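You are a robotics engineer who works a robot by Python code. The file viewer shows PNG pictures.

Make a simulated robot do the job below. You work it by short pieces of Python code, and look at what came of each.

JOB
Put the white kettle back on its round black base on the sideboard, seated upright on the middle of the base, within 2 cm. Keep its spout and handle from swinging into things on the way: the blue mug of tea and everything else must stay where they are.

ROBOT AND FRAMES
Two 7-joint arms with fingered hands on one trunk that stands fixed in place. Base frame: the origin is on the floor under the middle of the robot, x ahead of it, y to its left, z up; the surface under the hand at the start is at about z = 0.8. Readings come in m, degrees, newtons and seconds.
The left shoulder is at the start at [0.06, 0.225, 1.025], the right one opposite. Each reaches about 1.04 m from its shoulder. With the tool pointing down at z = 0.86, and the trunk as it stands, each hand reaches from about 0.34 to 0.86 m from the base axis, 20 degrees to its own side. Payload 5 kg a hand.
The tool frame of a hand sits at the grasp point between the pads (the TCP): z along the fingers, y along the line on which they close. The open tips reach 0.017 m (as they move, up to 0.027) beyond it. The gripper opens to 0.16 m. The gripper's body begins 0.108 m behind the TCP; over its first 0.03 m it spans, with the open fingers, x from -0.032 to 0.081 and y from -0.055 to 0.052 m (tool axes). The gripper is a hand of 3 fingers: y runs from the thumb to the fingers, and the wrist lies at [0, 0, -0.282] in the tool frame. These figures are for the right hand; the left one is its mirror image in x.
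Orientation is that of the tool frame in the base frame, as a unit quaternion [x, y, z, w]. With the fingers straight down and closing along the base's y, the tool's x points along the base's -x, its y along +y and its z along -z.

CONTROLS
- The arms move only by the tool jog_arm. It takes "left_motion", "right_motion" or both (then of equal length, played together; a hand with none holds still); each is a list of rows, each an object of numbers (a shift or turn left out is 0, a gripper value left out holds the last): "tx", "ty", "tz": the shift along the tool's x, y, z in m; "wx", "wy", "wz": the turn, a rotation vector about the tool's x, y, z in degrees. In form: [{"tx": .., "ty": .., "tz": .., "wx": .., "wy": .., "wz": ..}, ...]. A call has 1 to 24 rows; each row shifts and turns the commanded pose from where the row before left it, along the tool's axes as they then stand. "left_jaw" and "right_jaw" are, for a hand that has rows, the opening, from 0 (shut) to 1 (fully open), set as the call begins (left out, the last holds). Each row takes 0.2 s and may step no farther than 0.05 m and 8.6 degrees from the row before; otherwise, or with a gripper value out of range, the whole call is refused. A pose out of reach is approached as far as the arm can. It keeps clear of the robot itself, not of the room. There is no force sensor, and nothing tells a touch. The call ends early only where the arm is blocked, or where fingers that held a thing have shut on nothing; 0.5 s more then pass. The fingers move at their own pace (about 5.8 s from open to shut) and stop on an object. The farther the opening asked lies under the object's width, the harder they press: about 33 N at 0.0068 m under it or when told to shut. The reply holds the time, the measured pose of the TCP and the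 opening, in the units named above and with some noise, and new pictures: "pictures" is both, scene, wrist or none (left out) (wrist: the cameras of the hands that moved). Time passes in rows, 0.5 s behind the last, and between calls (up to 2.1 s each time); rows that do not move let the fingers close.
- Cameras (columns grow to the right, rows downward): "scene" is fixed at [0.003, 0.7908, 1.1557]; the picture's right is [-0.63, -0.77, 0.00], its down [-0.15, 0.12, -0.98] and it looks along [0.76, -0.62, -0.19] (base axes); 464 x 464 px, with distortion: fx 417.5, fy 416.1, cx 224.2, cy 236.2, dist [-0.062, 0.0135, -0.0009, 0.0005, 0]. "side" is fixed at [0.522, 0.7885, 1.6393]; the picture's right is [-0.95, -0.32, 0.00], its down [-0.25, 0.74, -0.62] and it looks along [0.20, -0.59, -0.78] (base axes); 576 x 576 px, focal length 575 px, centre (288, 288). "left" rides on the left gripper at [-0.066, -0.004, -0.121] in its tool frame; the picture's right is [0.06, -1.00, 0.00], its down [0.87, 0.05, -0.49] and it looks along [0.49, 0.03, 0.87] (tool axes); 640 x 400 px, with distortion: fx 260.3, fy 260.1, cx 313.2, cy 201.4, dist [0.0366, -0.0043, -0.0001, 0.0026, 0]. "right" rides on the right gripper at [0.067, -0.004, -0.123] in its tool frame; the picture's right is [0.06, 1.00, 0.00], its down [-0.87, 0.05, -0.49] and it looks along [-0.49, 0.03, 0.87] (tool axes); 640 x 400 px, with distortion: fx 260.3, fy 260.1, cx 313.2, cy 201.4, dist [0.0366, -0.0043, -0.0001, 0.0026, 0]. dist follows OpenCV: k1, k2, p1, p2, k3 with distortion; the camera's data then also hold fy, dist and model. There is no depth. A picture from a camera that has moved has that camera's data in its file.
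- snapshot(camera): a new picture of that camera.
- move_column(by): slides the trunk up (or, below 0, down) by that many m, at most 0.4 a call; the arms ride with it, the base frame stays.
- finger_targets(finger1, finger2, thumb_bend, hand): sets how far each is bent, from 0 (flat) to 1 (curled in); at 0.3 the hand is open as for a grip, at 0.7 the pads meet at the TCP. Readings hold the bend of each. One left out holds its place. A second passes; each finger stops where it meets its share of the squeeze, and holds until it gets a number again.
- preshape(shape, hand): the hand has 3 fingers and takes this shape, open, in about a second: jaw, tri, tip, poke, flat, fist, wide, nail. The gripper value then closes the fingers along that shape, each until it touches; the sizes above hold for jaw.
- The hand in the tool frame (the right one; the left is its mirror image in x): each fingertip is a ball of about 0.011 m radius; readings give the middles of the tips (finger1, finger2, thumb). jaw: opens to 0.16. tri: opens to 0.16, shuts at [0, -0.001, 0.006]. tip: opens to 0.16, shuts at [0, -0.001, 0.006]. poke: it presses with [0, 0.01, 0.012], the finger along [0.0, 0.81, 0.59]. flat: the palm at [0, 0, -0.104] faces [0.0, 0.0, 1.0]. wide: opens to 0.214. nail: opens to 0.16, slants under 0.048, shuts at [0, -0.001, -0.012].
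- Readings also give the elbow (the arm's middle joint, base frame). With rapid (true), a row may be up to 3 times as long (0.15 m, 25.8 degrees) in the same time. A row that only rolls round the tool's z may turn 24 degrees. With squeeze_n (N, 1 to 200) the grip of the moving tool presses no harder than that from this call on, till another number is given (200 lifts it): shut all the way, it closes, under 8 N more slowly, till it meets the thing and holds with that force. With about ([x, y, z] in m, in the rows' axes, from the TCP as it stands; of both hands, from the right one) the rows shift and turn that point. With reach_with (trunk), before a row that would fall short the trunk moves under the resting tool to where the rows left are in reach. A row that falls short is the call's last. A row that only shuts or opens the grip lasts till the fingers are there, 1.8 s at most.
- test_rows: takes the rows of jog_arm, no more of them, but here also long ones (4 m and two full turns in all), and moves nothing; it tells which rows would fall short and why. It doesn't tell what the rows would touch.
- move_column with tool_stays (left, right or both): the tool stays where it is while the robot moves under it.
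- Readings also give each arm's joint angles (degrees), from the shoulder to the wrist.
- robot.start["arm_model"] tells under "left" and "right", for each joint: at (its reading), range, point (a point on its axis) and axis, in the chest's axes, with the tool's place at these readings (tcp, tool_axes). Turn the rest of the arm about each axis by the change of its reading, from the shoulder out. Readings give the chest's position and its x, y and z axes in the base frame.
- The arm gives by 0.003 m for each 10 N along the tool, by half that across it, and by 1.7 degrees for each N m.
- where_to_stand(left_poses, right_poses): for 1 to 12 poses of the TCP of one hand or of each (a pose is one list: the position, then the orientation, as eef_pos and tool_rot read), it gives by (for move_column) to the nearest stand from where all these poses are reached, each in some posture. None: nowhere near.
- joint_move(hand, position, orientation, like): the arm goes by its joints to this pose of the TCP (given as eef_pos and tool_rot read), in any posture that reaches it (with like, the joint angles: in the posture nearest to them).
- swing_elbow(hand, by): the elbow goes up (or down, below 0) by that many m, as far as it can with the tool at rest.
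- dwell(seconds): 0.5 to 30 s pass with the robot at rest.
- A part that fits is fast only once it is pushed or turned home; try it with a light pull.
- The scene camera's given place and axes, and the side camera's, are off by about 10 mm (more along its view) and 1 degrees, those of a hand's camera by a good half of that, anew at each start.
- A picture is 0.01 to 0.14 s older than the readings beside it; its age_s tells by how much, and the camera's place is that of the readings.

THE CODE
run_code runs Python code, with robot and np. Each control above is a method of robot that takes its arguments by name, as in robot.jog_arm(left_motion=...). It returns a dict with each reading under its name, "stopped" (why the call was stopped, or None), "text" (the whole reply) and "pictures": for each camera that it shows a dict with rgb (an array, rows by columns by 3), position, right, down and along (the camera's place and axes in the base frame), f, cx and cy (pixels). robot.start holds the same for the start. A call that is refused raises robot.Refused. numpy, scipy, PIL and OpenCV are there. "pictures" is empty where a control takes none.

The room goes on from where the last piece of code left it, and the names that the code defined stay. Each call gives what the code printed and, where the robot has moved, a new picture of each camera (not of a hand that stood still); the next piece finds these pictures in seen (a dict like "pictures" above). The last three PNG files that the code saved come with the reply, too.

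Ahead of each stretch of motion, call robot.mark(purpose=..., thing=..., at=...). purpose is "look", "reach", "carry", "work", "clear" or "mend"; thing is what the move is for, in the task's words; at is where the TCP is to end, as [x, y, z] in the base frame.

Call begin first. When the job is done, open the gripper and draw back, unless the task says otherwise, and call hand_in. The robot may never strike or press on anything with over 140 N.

Request:
begin()

```text
The code runs in /workdir/runs/start0.
clock: 0.0
left_eef_pos: [0.4078, 0.4777, 1.0431]
left_tool_rot: [0.0, 1.0, 0.0, -0.001]
left_grip_width: 0.1597
left_shape: jaw
left_bend: [0.3, 0.3, 0.3]
left_fingertips: [[-0.0152, 0.0914, 0.006], [0.015, 0.0909, 0.0056], [0.0008, -0.0923, 0.0046]]
left_joint angles: [17.4, -2.9, -3.7, 104.7, -44.6, 85.2, 49.4]
left_elbow: [0.0775, 0.3706, 1.4019]
right_eef_pos: [0.5295, 0.0424, 1.1122]
right_tool_rot: [-0.001, 1.0, 0.0, 0.0]
right_grip_width: 0.1597
right_shape: jaw
right_bend: [0.3, 0.3, 0.3]
right_fingertips: [[0.0154, 0.0898, 0.0061], [-0.0143, 0.0894, 0.007], [0.0002, -0.0926, 0.0054]]
right_joint angles: [-38.8, 33.2, -0.1, 72.8, -48.7, 105.3, -81.9]
right_elbow: [0.2586, -0.1844, 1.3769]
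trunk travel left (down, up): [-0.413, 0.177]
chest position: [-0.0005, -0.0006, 1.0256]
chest axes: [[1.0, 0.0, -0.0001], [0.0, 1.0, -0.0001], [0.0001, 0.0001, 1.0]]
at 0 s; pictures: scene, right, left, side
```

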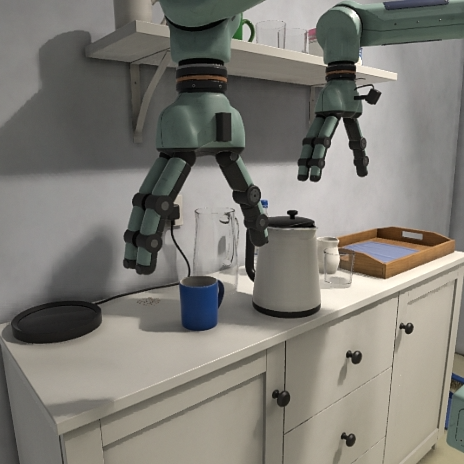

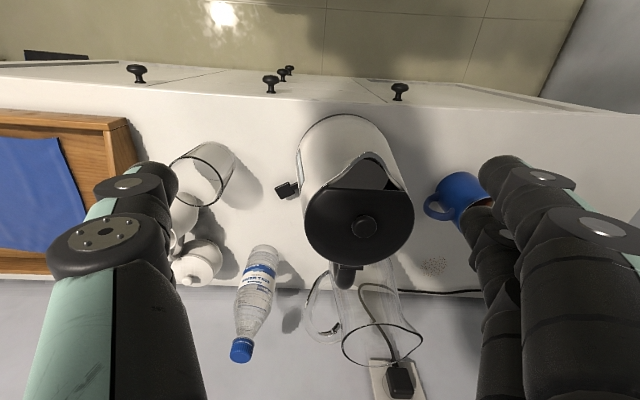

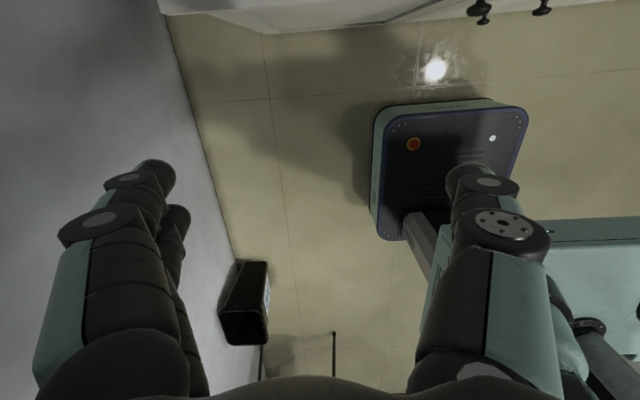

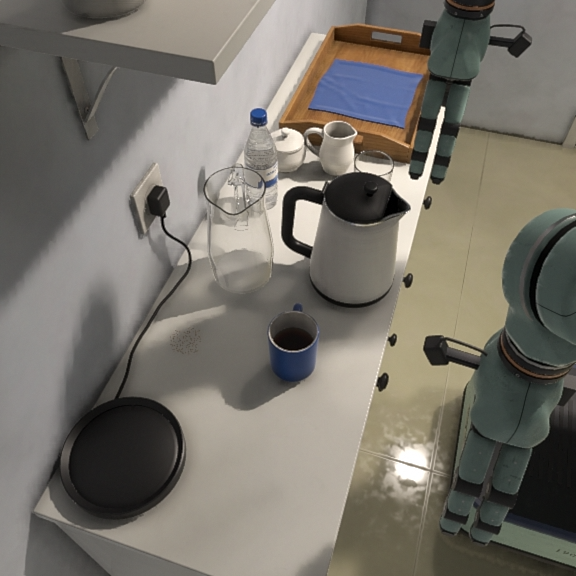

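```python
import cv2, json
from PIL import Image
S=robot.start
print(S.keys())
for k,p in S['pictures'].items():
    print(k,{a:(b if a!='rgb' else b.shape) for a,b in p.items()})
print(json.dumps(S['arm_model'],default=str))
P0=S['pictures']
def save(p,name,box=None,sc=2):
    im=p['rgb'] if isinstance(p,dict) else p
    if box: im=im[box[1]:box[3],box[0]:box[2]]
    im=cv2.resize(im,None,fx=sc,fy=sc,interpolation=cv2.INTER_CUBIC)
    Image.fromarray(im).save(name)
save(P0['side'],'a.png',(180,90,460,400),4)
save(P0['scene'],'b.png',(160,170,380,350),5)
save(P0['right'],'c.png',(220,80,520,400),4)
```

```text
dict_keys(['stopped', 'text', 'clock', 'left_eef_pos', 'left_tool_rot', 'left_grip_width', 'left_shape', 'left_bend', 'left_fingertips', 'left_joint angles', 'left_elbow', 'right_eef_pos', 'right_tool_rot', 'right_grip_width', 'right_shape', 'right_bend', 'right_fingertips', 'right_joint angles', 'right_elbow', 'trunk travel left (down, up)', 'chest position', 'chest axes', 'pictures', 'arm_model'])
scene {'position': array([0.003 , 0.7908, 1.1557]), 'right': array([-0.634 , -0.7733,  0.    ]), 'down': array([-0.1476,  0.121 , -0.9816]), 'along': array([ 0.7591, -0.6224, -0.1909]), 'f': 417.5, 'cx': 224.2, 'cy': 236.2, 'fy': 416.1, 'dist': array([-0.062 ,  0.0135, -0.0009,  0.0005,  0.    ]), 'model': 'radial', 'age_s': 0.112, 'rgb': (464, 464, 3)}
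right {'position': array([0.4634, 0.0371, 1.2361]), 'right': array([-0.062 ,  0.9981, -0.0017]), 'down': array([0.8692, 0.0549, 0.4916]), 'along': array([ 0.4907,  0.029 , -0.8708]), 'f': 260.3, 'cx': 313.2, 'cy': 201.4, 'fy': 260.1, 'dist': array([ 0.0366, -0.0043, -0.0001,  0.0026,  0.    ]), 'model': 'radial', 'age_s': 0.019, 'rgb': (400, 640, 3)}
left {'position': array([0.4726, 0.4745, 1.1645]), 'right': array([-6.240e-02, -9.981e-01, -9.000e-04]), 'down': array([-0.8687,  0.0539,  0.4924]), 'along': array([-0.4915,  0.0314, -0.8703]), 'f': 260.3, 'cx': 313.2, 'cy': 201.4, 'fy': 260.1, 'dist': array([ 0.0366, -0.0043, -0.0001,  0.0026,  0.    ]), 'model': 'radial', 'age_s': 0.014, 'rgb': (400, 640, 3)}
side {'position': array([0.522 , 0.7885, 1.6393]), 'right': array([-0.9468, -0.3218,  0.    ]), 'down': array([-0.2516,  0.7402, -0.6235]), 'along': array([ 0.2006, -0.5904, -0.7818]), 'f': 575.2, 'cx': 288.0, 'cy': 288.0, 'age_s': 0.081, 'rgb': (576, 576, 3)}
{"left": {"at": [17.4, -2.88, -3.66, 104.67, -44.59, 85.24, 49.42], "range": [[-129.0, 129.0], [-84.0, 118.0], [-147.0, 147.0], [2.0, 147.0], [-164.0, 164.0], [-164.0, 164.0], [-172.0, 172.0]], "point": [[0.0599, 0.1662, -0.1603], [0.0599, 0.2247, 0.0001], [0.0542, 0.2642, 0.1138], [0.0769, 0.3703, 0.3761], [0.1876, 0.4155, 0.3755], [0.4072, 0.4779, 0.3005], [0.4072, 0.4779, 0.2305]], "axis": [[-0.0001, 0.3428, 0.9394], [-0.299, 0.8964, -0.3271], [0.048, -0.3282, -0.9434], [-0.3592, 0.8756, -0.3229], [-0.9138, -0.2597, 0.3123], [-0.5633, 0.6576, 0.5002], [-0.0001, -0.0001, 1.0]], "slides": [false, false, false, false, false, false, false], "tcp": [0.4072, 0.478, 0.0187], "tool_axes": [[-1.0, 0.0, -0.0001], [0.0, 1.0, 0.0001], [0.0001, 0.0001, -1.0]]}, "right": {"at": [-38.77, 33.16, -0.06, 72.79, -48.74, 105.31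, -81.92], "range": [[-129.0, 129.0], [-84.0, 118.0], [-147.0, 147.0], [2.0, 147.0], [-164.0, 164.0], [-164.0, 164.0], [-172.0, 172.0]], "point": [[0.0599, -0.1664, -0.1604], [0.0599, -0.2249, 0.0001], [0.1113, -0.2208, 0.109], [0.2566, -0.1846, 0.3501], [0.3498, -0.1166, 0.3817], [0.5301, 0.0418, 0.3692], [0.5301, 0.0418, 0.2992]], "axis": [[0.0001, 0.343, -0.9393], [-0.6263, 0.7323, 0.2674], [0.4264, 0.0346, 0.9039], [-0.6256, 0.733, 0.2671], [0.7502, 0.6592, -0.0519], [-0.1214, 0.8575, -0.4999], [0.0001, 0.0003, -1.0]], "slides": [false, false, false, false, false, false, false], "tcp": [0.5301, 0.0419, 0.0875], "tool_axes": [[-1.0, 0.0004, -0.0001], [0.0004, 1.0, 0.0003], [0.0001, 0.0003, -1.0]]}}
at 0 s; pictures: a.png, b.png, c.png
```

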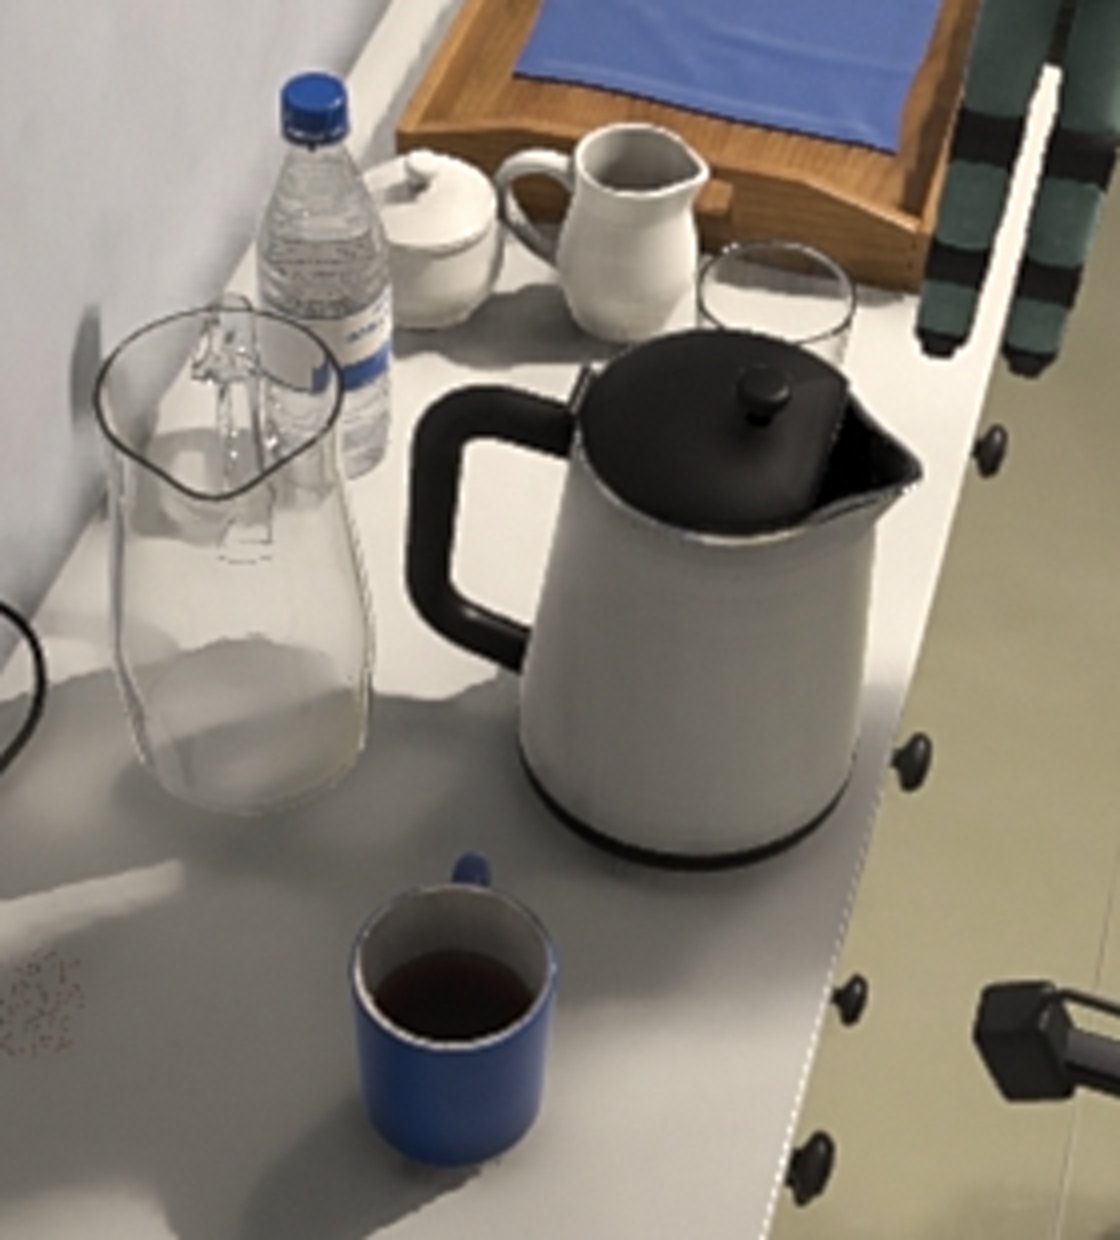

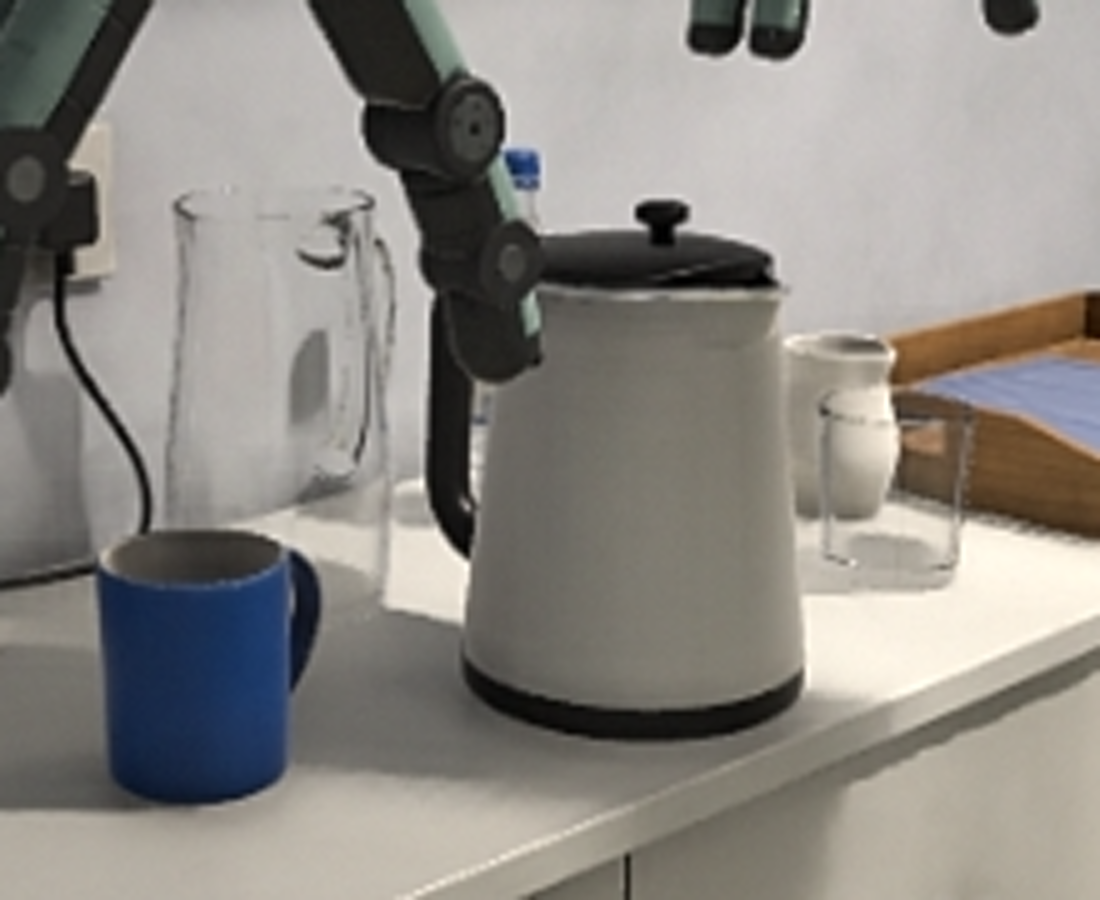

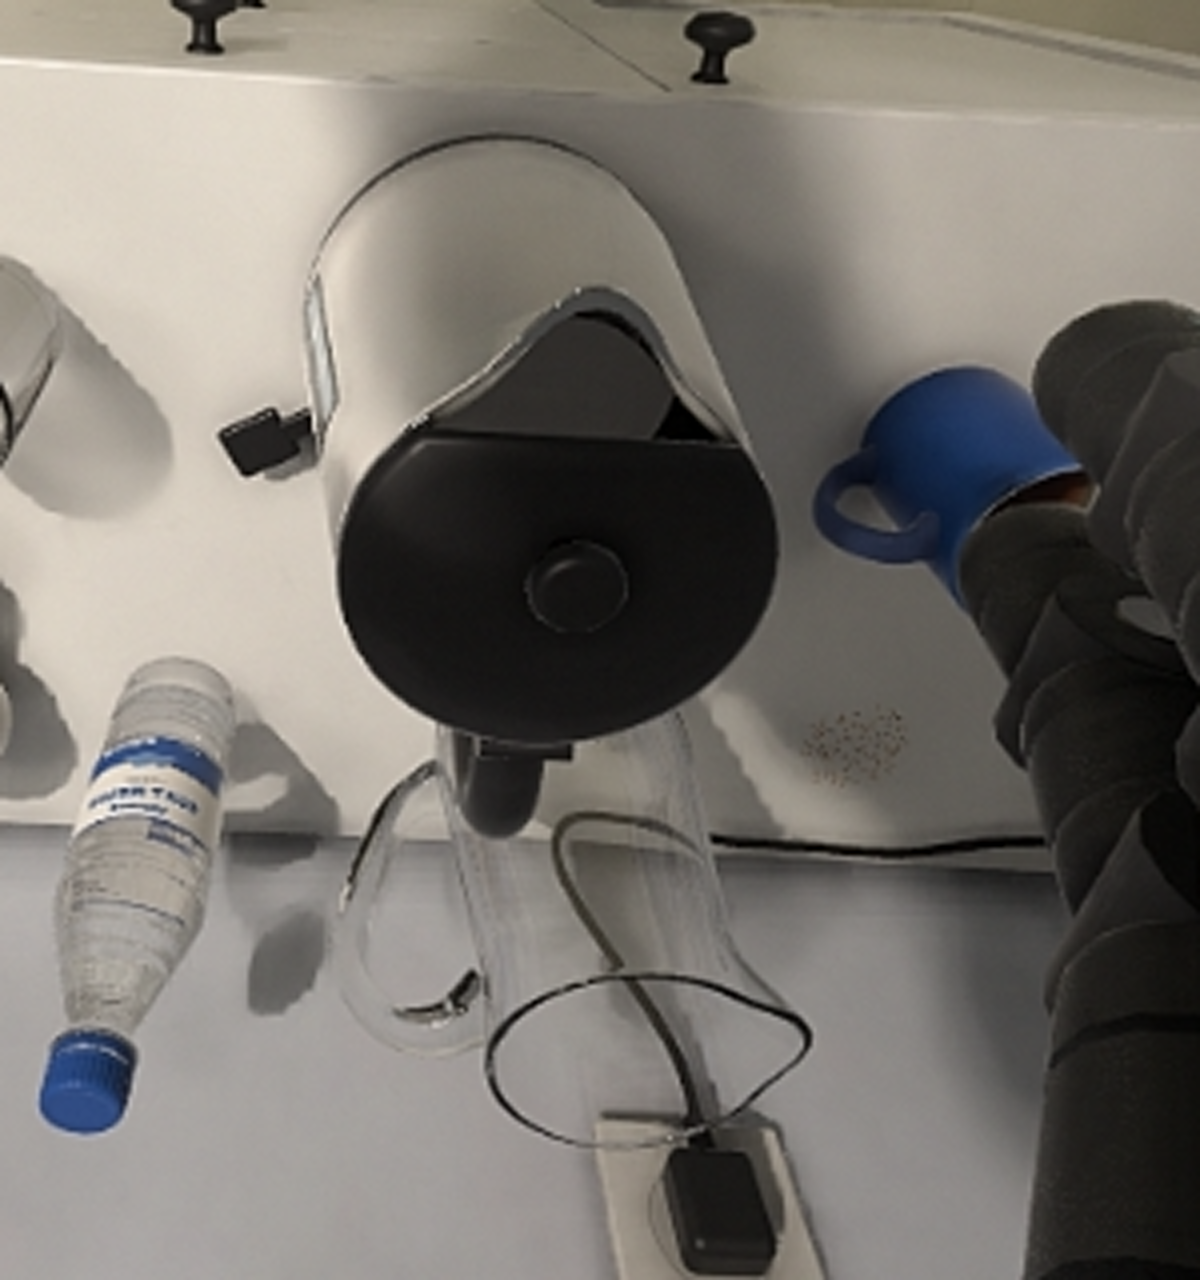

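```python
from scipy.spatial.transform import Rotation as Rot
from scipy.optimize import least_squares
np.set_printoptions(precision=4,suppress=True,linewidth=160)
def Kof(p): return np.array([[p['f'],0,p['cx']],[0,p.get('fy',p['f']),p['cy']],[0,0,1.]])
def Dof(p): return np.array(p.get('dist',np.zeros(5)),float)
def Rc(p): return np.array([p['right'],p['down'],p['along']],float)
def proj(p,X):
    X=np.atleast_2d(np.array(X,float)); Y=(X-p['position'])@Rc(p).T
    uv,_=cv2.projectPoints(Y,np.zeros(3),np.zeros(3),Kof(p),Dof(p)); return uv.reshape(-1,2)
def ray(p,uv):
    n=cv2.undistortPoints(np.array(uv,float).reshape(-1,1,2),Kof(p),Dof(p)).reshape(-1,2)
    d=np.c_[n,np.ones(len(n))]@Rc(p); d/=np.linalg.norm(d,axis=1)[:,None]
    return d[0] if len(d)==1 else d
def onz(p,uv,z):
    d=np.atleast_2d(ray(p,uv)); r=p['position']+d*((z-p['position'][2])/d[:,2])[:,None]
    return r[0] if len(r)==1 else r
def tri(*obs):
    A=np.zeros((3,3));b=np.zeros(3)
    for p,uv in obs:
        d=ray(p,uv);M=np.eye(3)-np.outer(d,d);A+=M;b+=M@p['position']
    X=np.linalg.solve(A,b)
    return X,[np.round(proj(p,X)[0]-uv,1) for p,uv in obs]
sd,sc,rt=P0['side'],P0['scene'],P0['right']
A=lambda x,y:(180+(x+.5)/4-.5,90+(y+.5)/4-.5)
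B=lambda x,y:(160+(x+.5)/5-.5,170+(y+.5)/5-.5)
C=lambda x,y:(220+(x+.5)/4-.5,80+(y+.5)/4-.5)
print('knob',tri((sd,A(765,385)),(sc,B(662,205)),(rt,C(578,588))))
print('spout',tri((sd,A(921,472)),(sc,B(785,290)),(rt,C(597,288))))
print('cap',tri((sd,A(315,92)),(sc,B(520,152)),(rt,C(85,1098))))
print('door knob',tri((sd,A(812,1165)),(sc,(283,398)),(rt,C(720,30))))
print('drawer knob',tri((sd,A(915,760)),(sc,(356,357)),(rt,(270,79))))
print('door2 knob',tri((sd,A(992,450)),(sc,(408.5,328)),(rt,(136,69))))
print('plug',tri((sd,(158,200)),(sc,(173,211)),(rt,C(720,1210))))
print('base', onz(sd,(123,456),.82), onz(sc,(57,318),.82))
print('corner',tri((sd,(33,512)),(sc,(0,335))))
save(sd,'a.png',(0,360,240,576),5)
save(sc,'b.png',(0,270,180,450),6)
save(sc,'c.png',(60,0,464,200),3)
```

```text
knob (array([0.6139, 0.0952, 1.032 ]), [array([3.9, 1.7]), array([0.4, 1.7]), array([-0.3,  9.4])])
spout (array([0.5469, 0.093 , 1.0044]), [array([4.4, 1.4]), array([0.2, 0.9]), array([-1.1,  8.9])])
cap (array([ 0.8539, -0.0461,  1.0221]), [array([4.4, 0.6]), array([-1.7,  2.8]), array([-2.5,  8.6])])
door knob (array([0.5197, 0.2113, 0.6668]), [array([3.6, 1. ]), array([0.1, 0.3]), array([-0.9,  4. ])])
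drawer knob (array([ 0.5204, -0.047 ,  0.6729]), [array([4.2, 1.2]), array([-0.6,  0.2]), array([-0.6,  4.6])])
door2 knob (array([ 0.5215, -0.3023,  0.675 ]), [array([5. , 1.1]), array([-1.9,  0.6]), array([-1. ,  4.8])])
plug (array([0.9334, 0.2067, 1.0067]), [array([3.6, 0.7]), array([-1.3,  1.8]), array([-0.2,  5.5])])
base [0.8609 0.5489 0.82  ] [0.8601 0.5438 0.82  ]
corner (array([0.9648, 0.6464, 0.7699]), [array([ 3. , -4.4]), array([-3.3,  0.9])])
at 0 s; pictures: a.png, b.png, c.png
```

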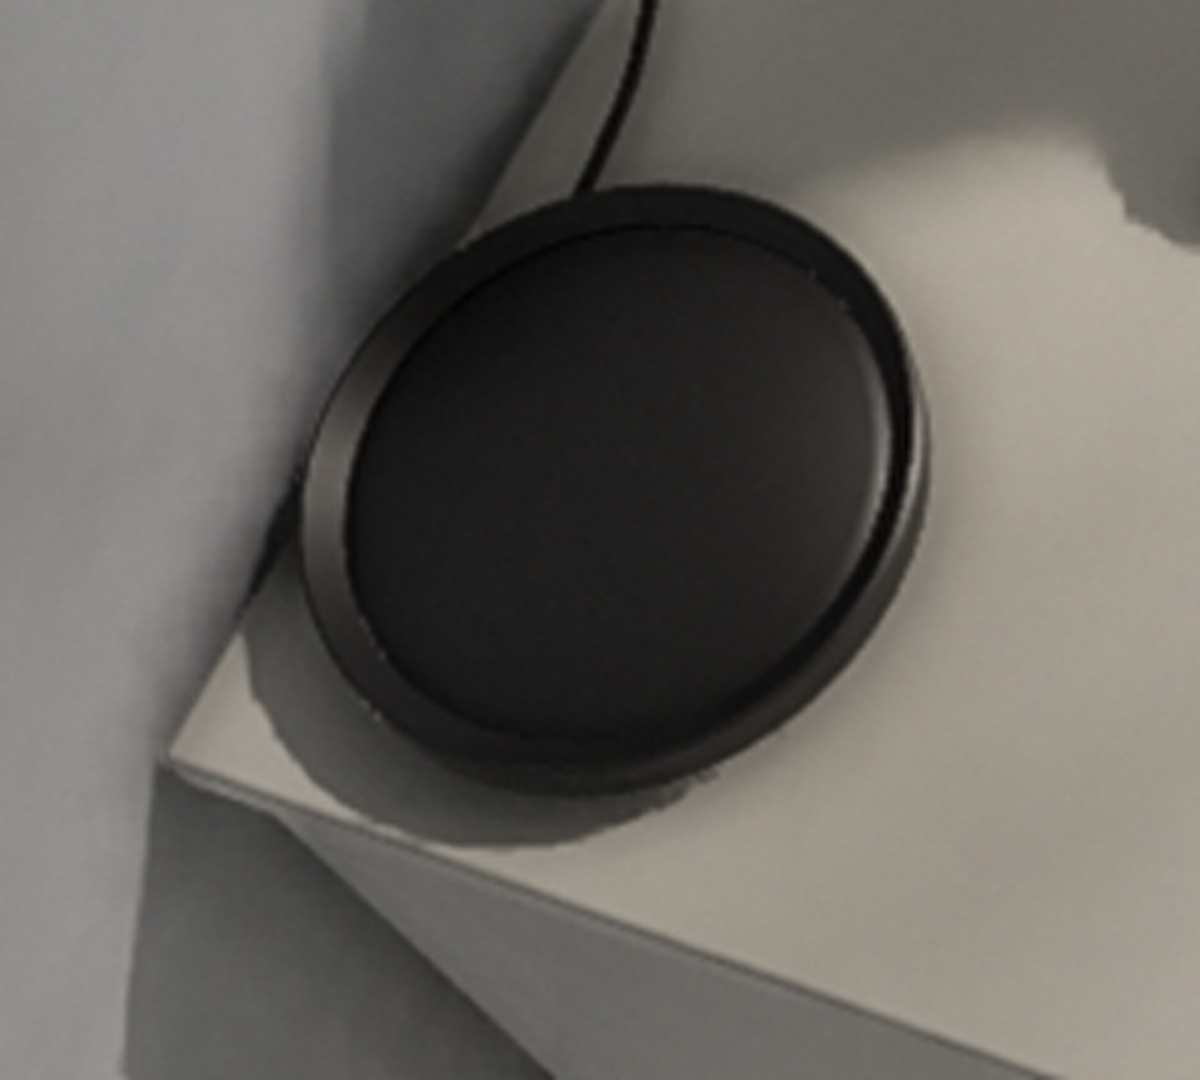

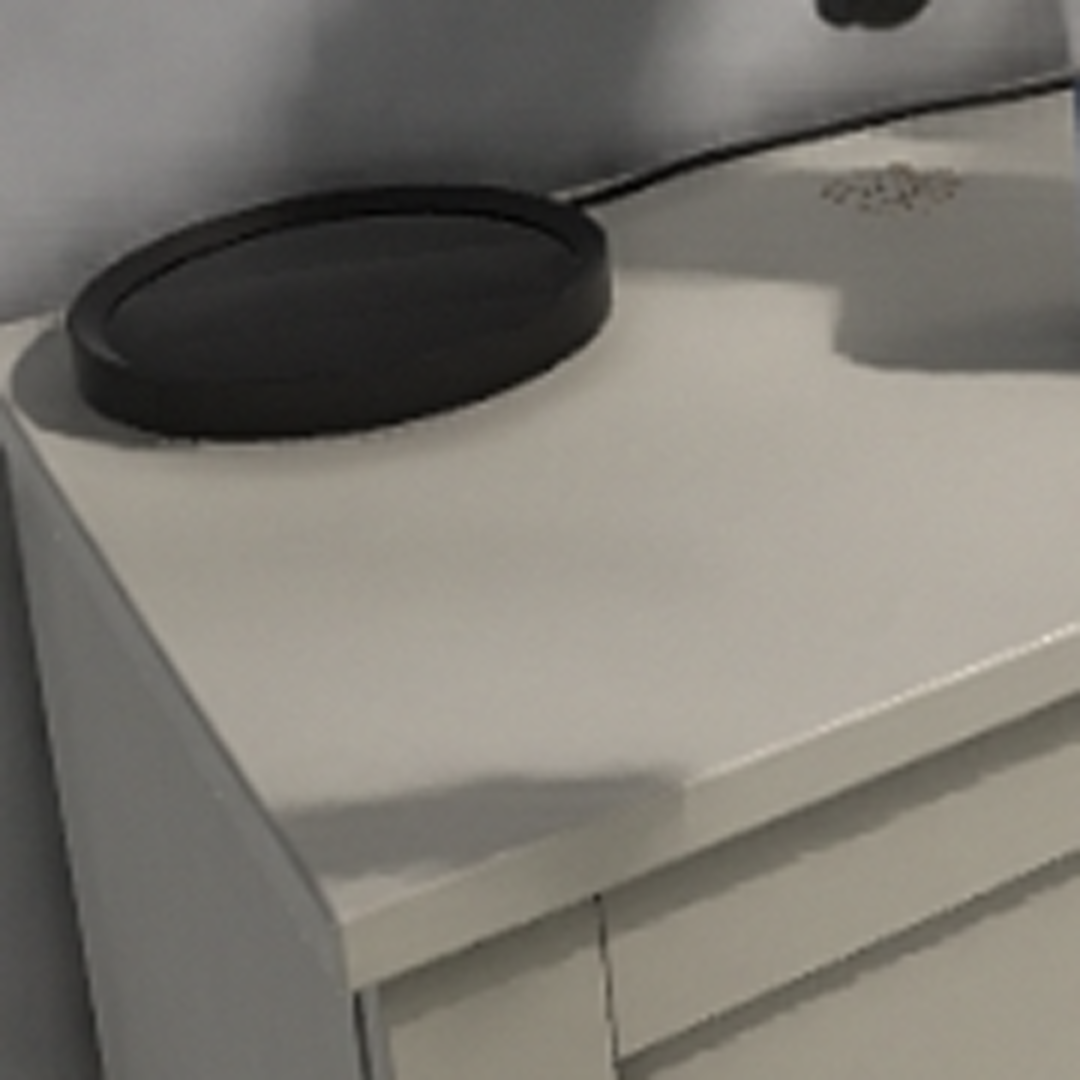

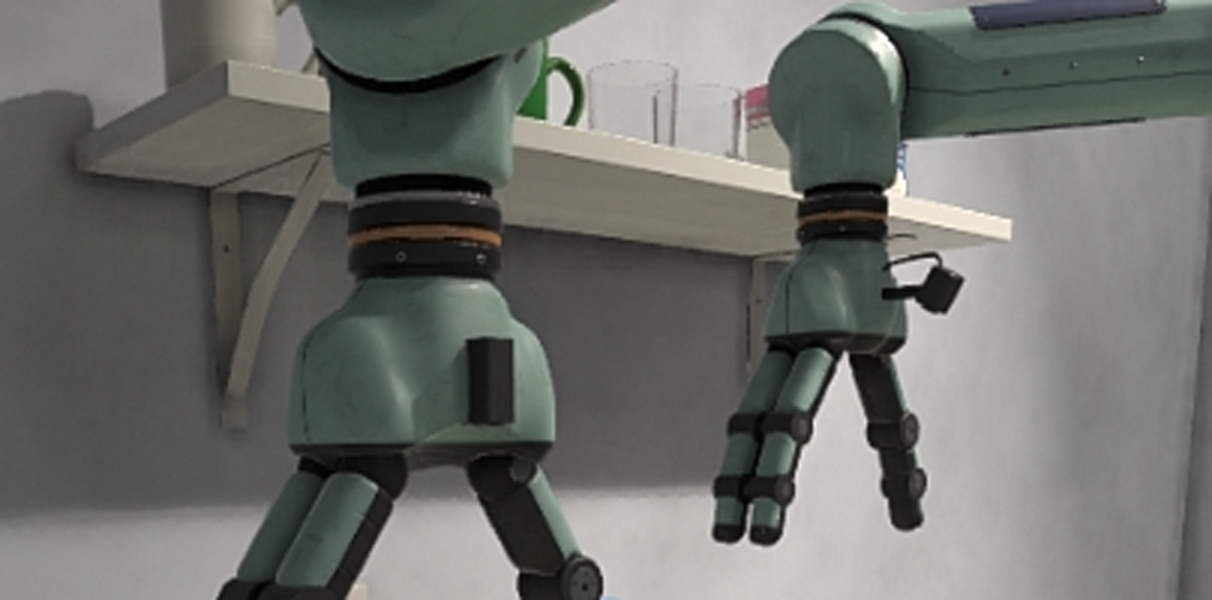

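```python
def avg(cam,n=4):
    ps=[robot.snapshot(camera=cam)['pictures'][cam] for _ in range(n)]
    p=dict(ps[-1]); p['rgb']=np.mean([q['rgb'].astype(float) for q in ps],0).round().astype(np.uint8)
    for k in ('position','right','down','along'): p[k]=np.mean([q[k] for q in ps],0)
    return p
sd,sc,rt,lf=avg('side'),avg('scene'),avg('right'),avg('left')
def tips(r,h):
    R=Rot.from_quat(r[h+'_tool_rot']).as_matrix()
    return np.array(r[h+'_eef_pos'])+np.array(r[h+'_fingertips'])@R.T
def ov(p,name,box,s,pts=(),lines=(),circ=(),gamma=1):
    im=p['rgb'][box[1]:box[3],box[0]:box[2]]
    im=(255*(im/255.)**gamma).astype(np.uint8)
    im=cv2.resize(im,None,fx=s,fy=s,interpolation=cv2.INTER_CUBIC).copy()
    T=lambda uv:((uv-np.array(box[:2])+.5)*s-.5)
    for X in pts:
        u=T(proj(p,X)[0]); cv2.drawMarker(im,tuple(int(round(a)) for a in u),(255,0,0),cv2.MARKER_CROSS,10,1)
    for X,r in circ:
        u=T(proj(p,X)[0]); rr=r/((np.array(X)-p['position'])@p['along'])*p['f']*s
        if rr>0: cv2.circle(im,tuple(int(round(a)) for a in u),int(round(rr)),(255,255,0),1,cv2.LINE_AA)
    for L in lines:
        u=T(proj(p,L)); cv2.polylines(im,[np.round(u*16).astype(np.int32)],False,(0,255,0),1,cv2.LINE_AA,4)
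    if name: Image.fromarray(im).save(name)
    return im
tp=np.r_[tips(S,'left'),tips(S,'right')]
print(tp); print(proj(sc,tp)); print(proj(sd,tp)); print(proj(rt,tp[3:]));print(proj(lf,tp[:3]))
cc=[(t,.011) for t in tp]
ov(sc,'a.png',(100,130,400,290),5,circ=cc,gamma=.7)
i1=ov(sd,None,(390,100,490,200),7,circ=cc,gamma=.7);i2=ov(sd,None,(420,460,520,560),7,circ=cc,gamma=.7)
Image.fromarray(np.hstack([i1,i2])).save('b.png')
i1=ov(rt,None,(80,120,600,260),3,circ=cc[3:],gamma=.7);i2=ov(lf,None,(80,120,600,260),3,circ=cc[:3],gamma=.7)
Image.fromarray(np.vstack([i1,i2])).save('c.png')
```

```text
[[ 0.423   0.5691  1.0371]
 [ 0.3928  0.5686  1.0375]
 [ 0.407   0.3854  1.0385]
 [ 0.5139  0.1322  1.1061]
 [ 0.5436  0.1318  1.1052]
 [ 0.5295 -0.0502  1.1068]]
[[141.8698 260.0953]
 [155.533  264.8898]
 [265.3767 240.7456]
 [319.7345 181.5283]
 [307.8512 181.2349]
 [364.8984 177.9227]]
[[450.8482 523.831 ]
 [481.379  533.2958]
 [488.4715 376.3518]
 [444.8225 179.5619]
 [423.5919 175.3914]
 [453.575  104.867 ]]
[[486.7636 173.5742]
 [465.3786 219.2779]
 [145.3749 181.2432]]
[[139.7072 173.6859]
 [160.6271 221.8189]
 [491.1375 182.6181]]
at 0 s; pictures: a.png, b.png, c.png
```

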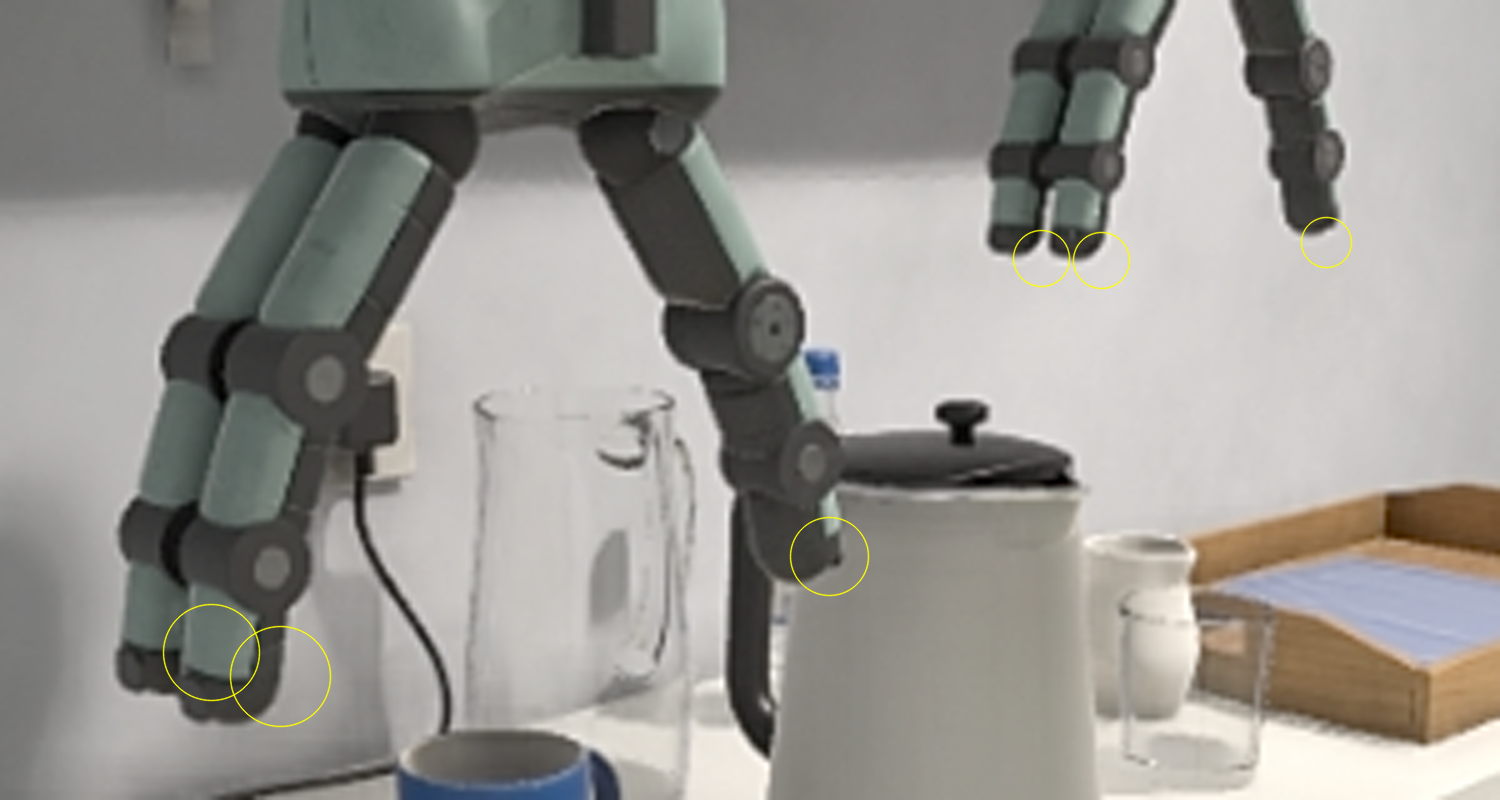

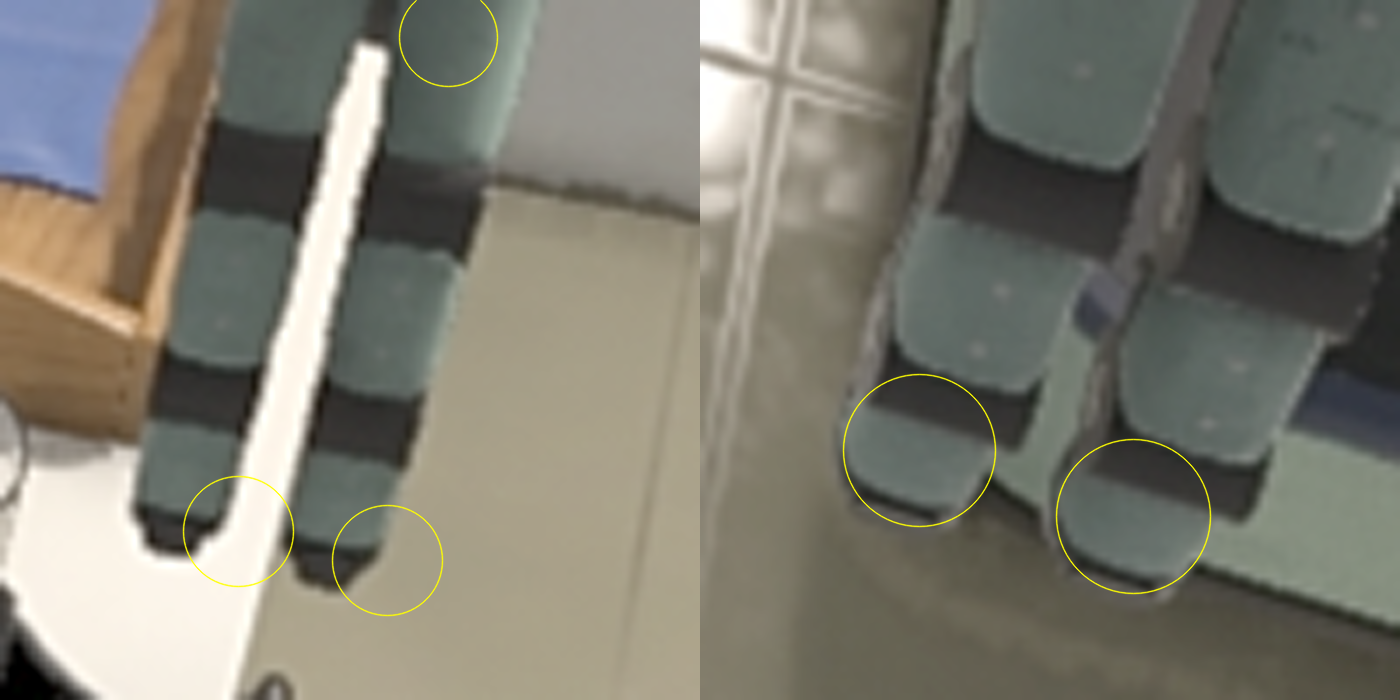

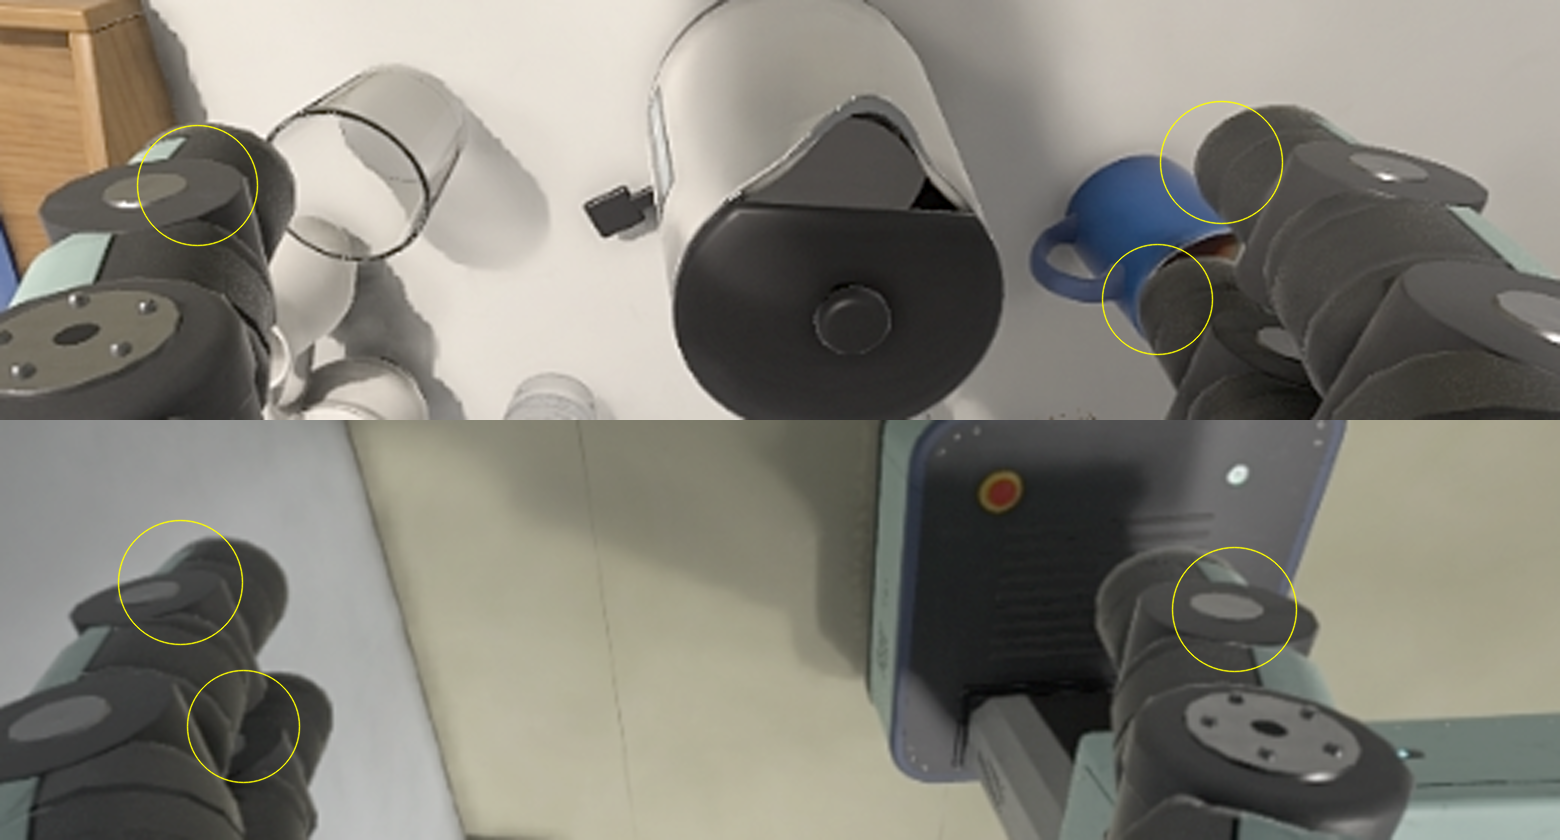

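```python
def grid(p,box,s,gamma=.8,step=10,**k):
    im=ov(p,None,box,s,gamma=gamma,**k)
    for x in range((box[0]//step+1)*step,box[2],step):
        u=int(round((x-box[0]+.5)*s-.5)); cv2.line(im,(u,0),(u,8),(255,0,0),1); cv2.putText(im,str(x),(u-12,20),0,.4,(255,0,0),1)
        for y in range((box[1]//step+1)*step,box[3],step):
            v=int(round((y-box[1]+.5)*s-.5)); cv2.circle(im,(u,v),1,(255,0,0),-1)
    for y in range((box[1]//step+1)*step,box[3],step):
        v=int(round((y-box[1]+.5)*s-.5)); cv2.putText(im,str(y),(0,v+4),0,.4,(255,0,0),1)
    return im
def sv(im,n): Image.fromarray(im).save(n)
sv(grid(sc,(260,200,464,464),5),'a.png')
sv(grid(sd,(260,10,460,410),4),'b.png')
sv(grid(rt,(0,40,440,150),4),'c.png')
```

```text
at 0 s; pictures: a.png, b.png, c.png
```

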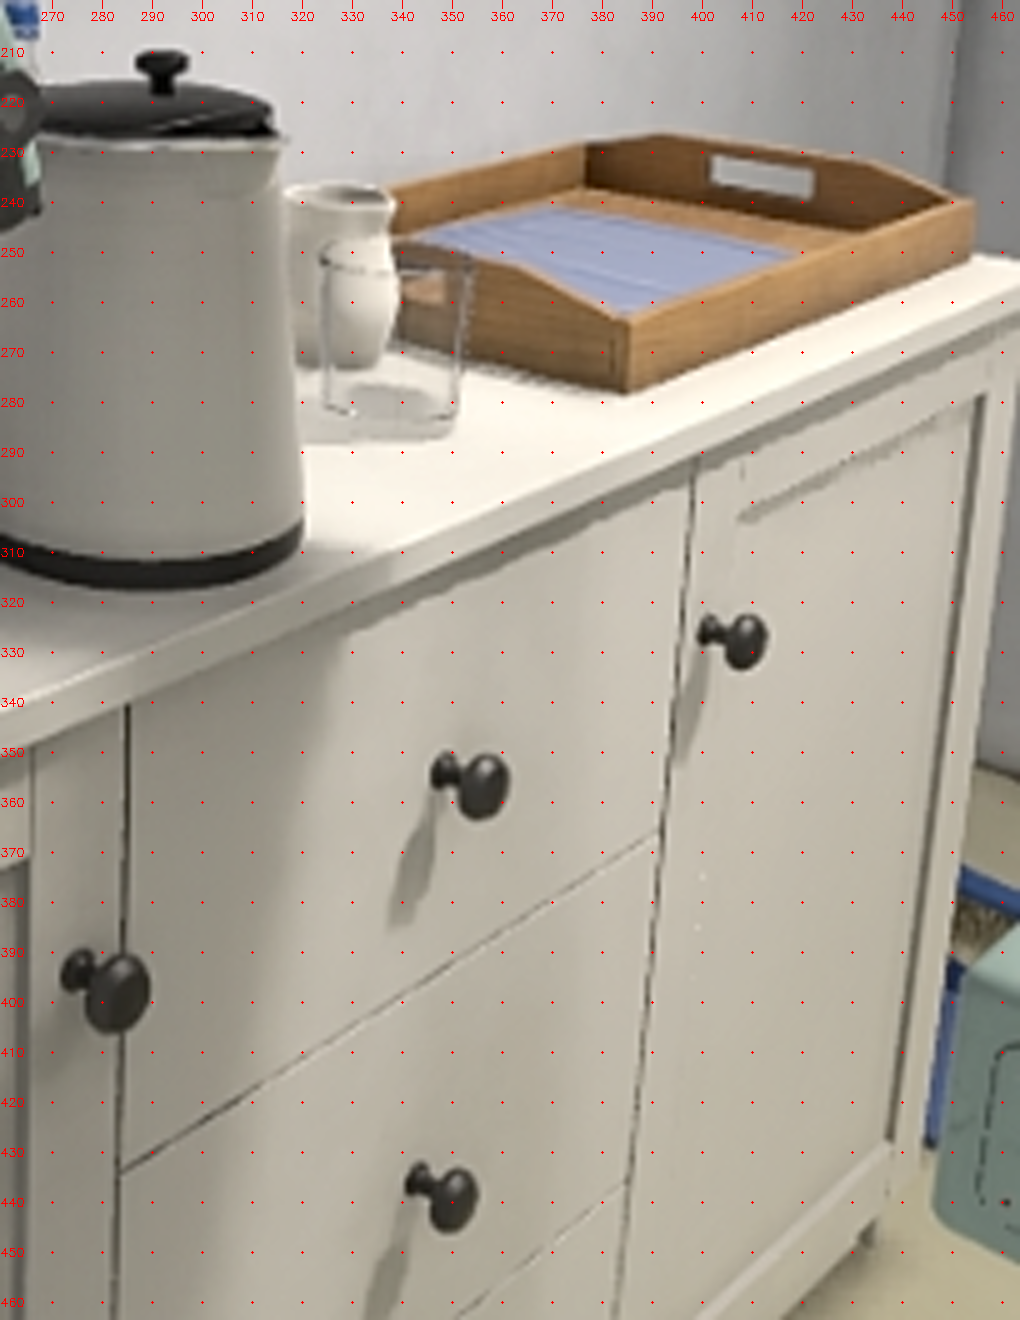

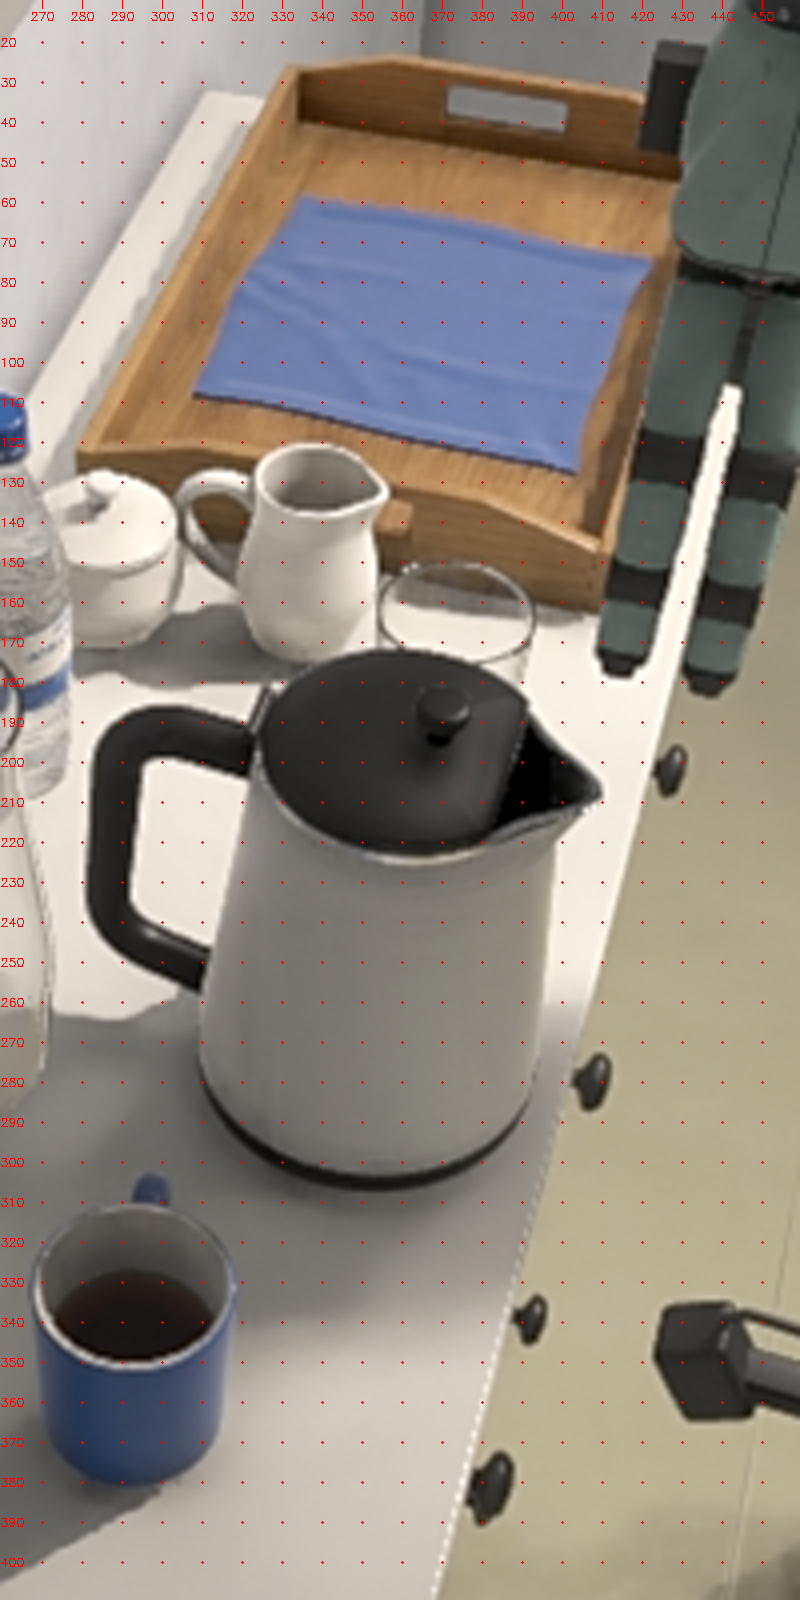

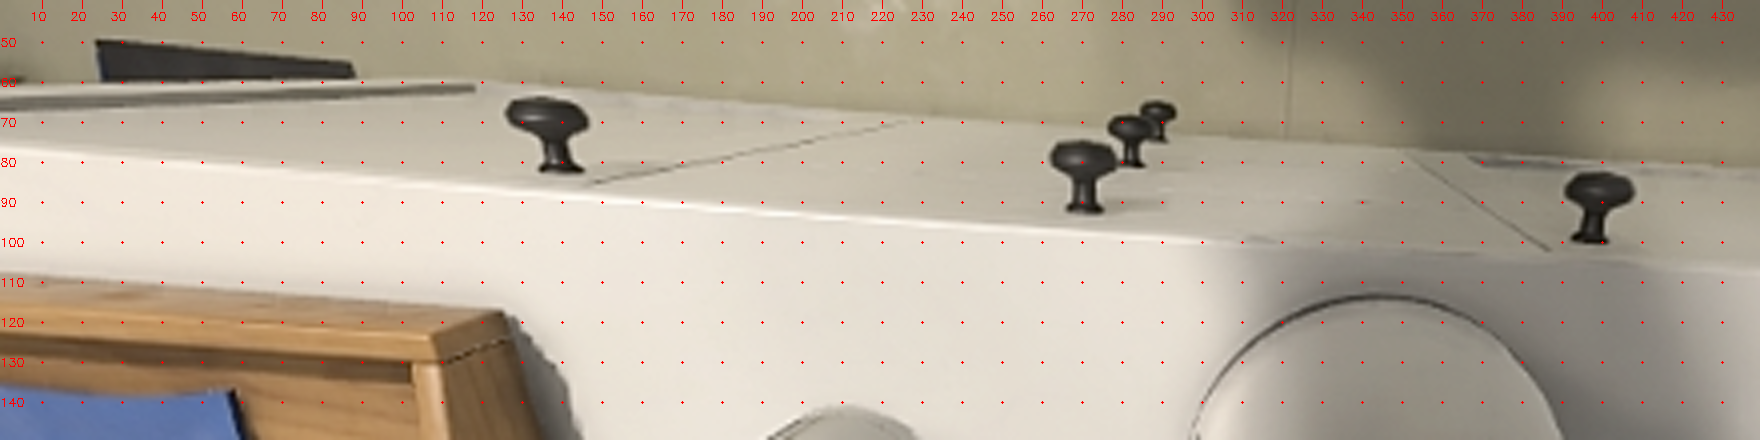

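```python
sv(grid(sd,(0,0,300,260),4),'a.png')
sv(grid(sc,(110,80,290,290),6),'b.png')
sv(grid(rt,(290,240,490,400),6),'c.png')
```

```text
at 0 s; pictures: a.png, b.png, c.png
```

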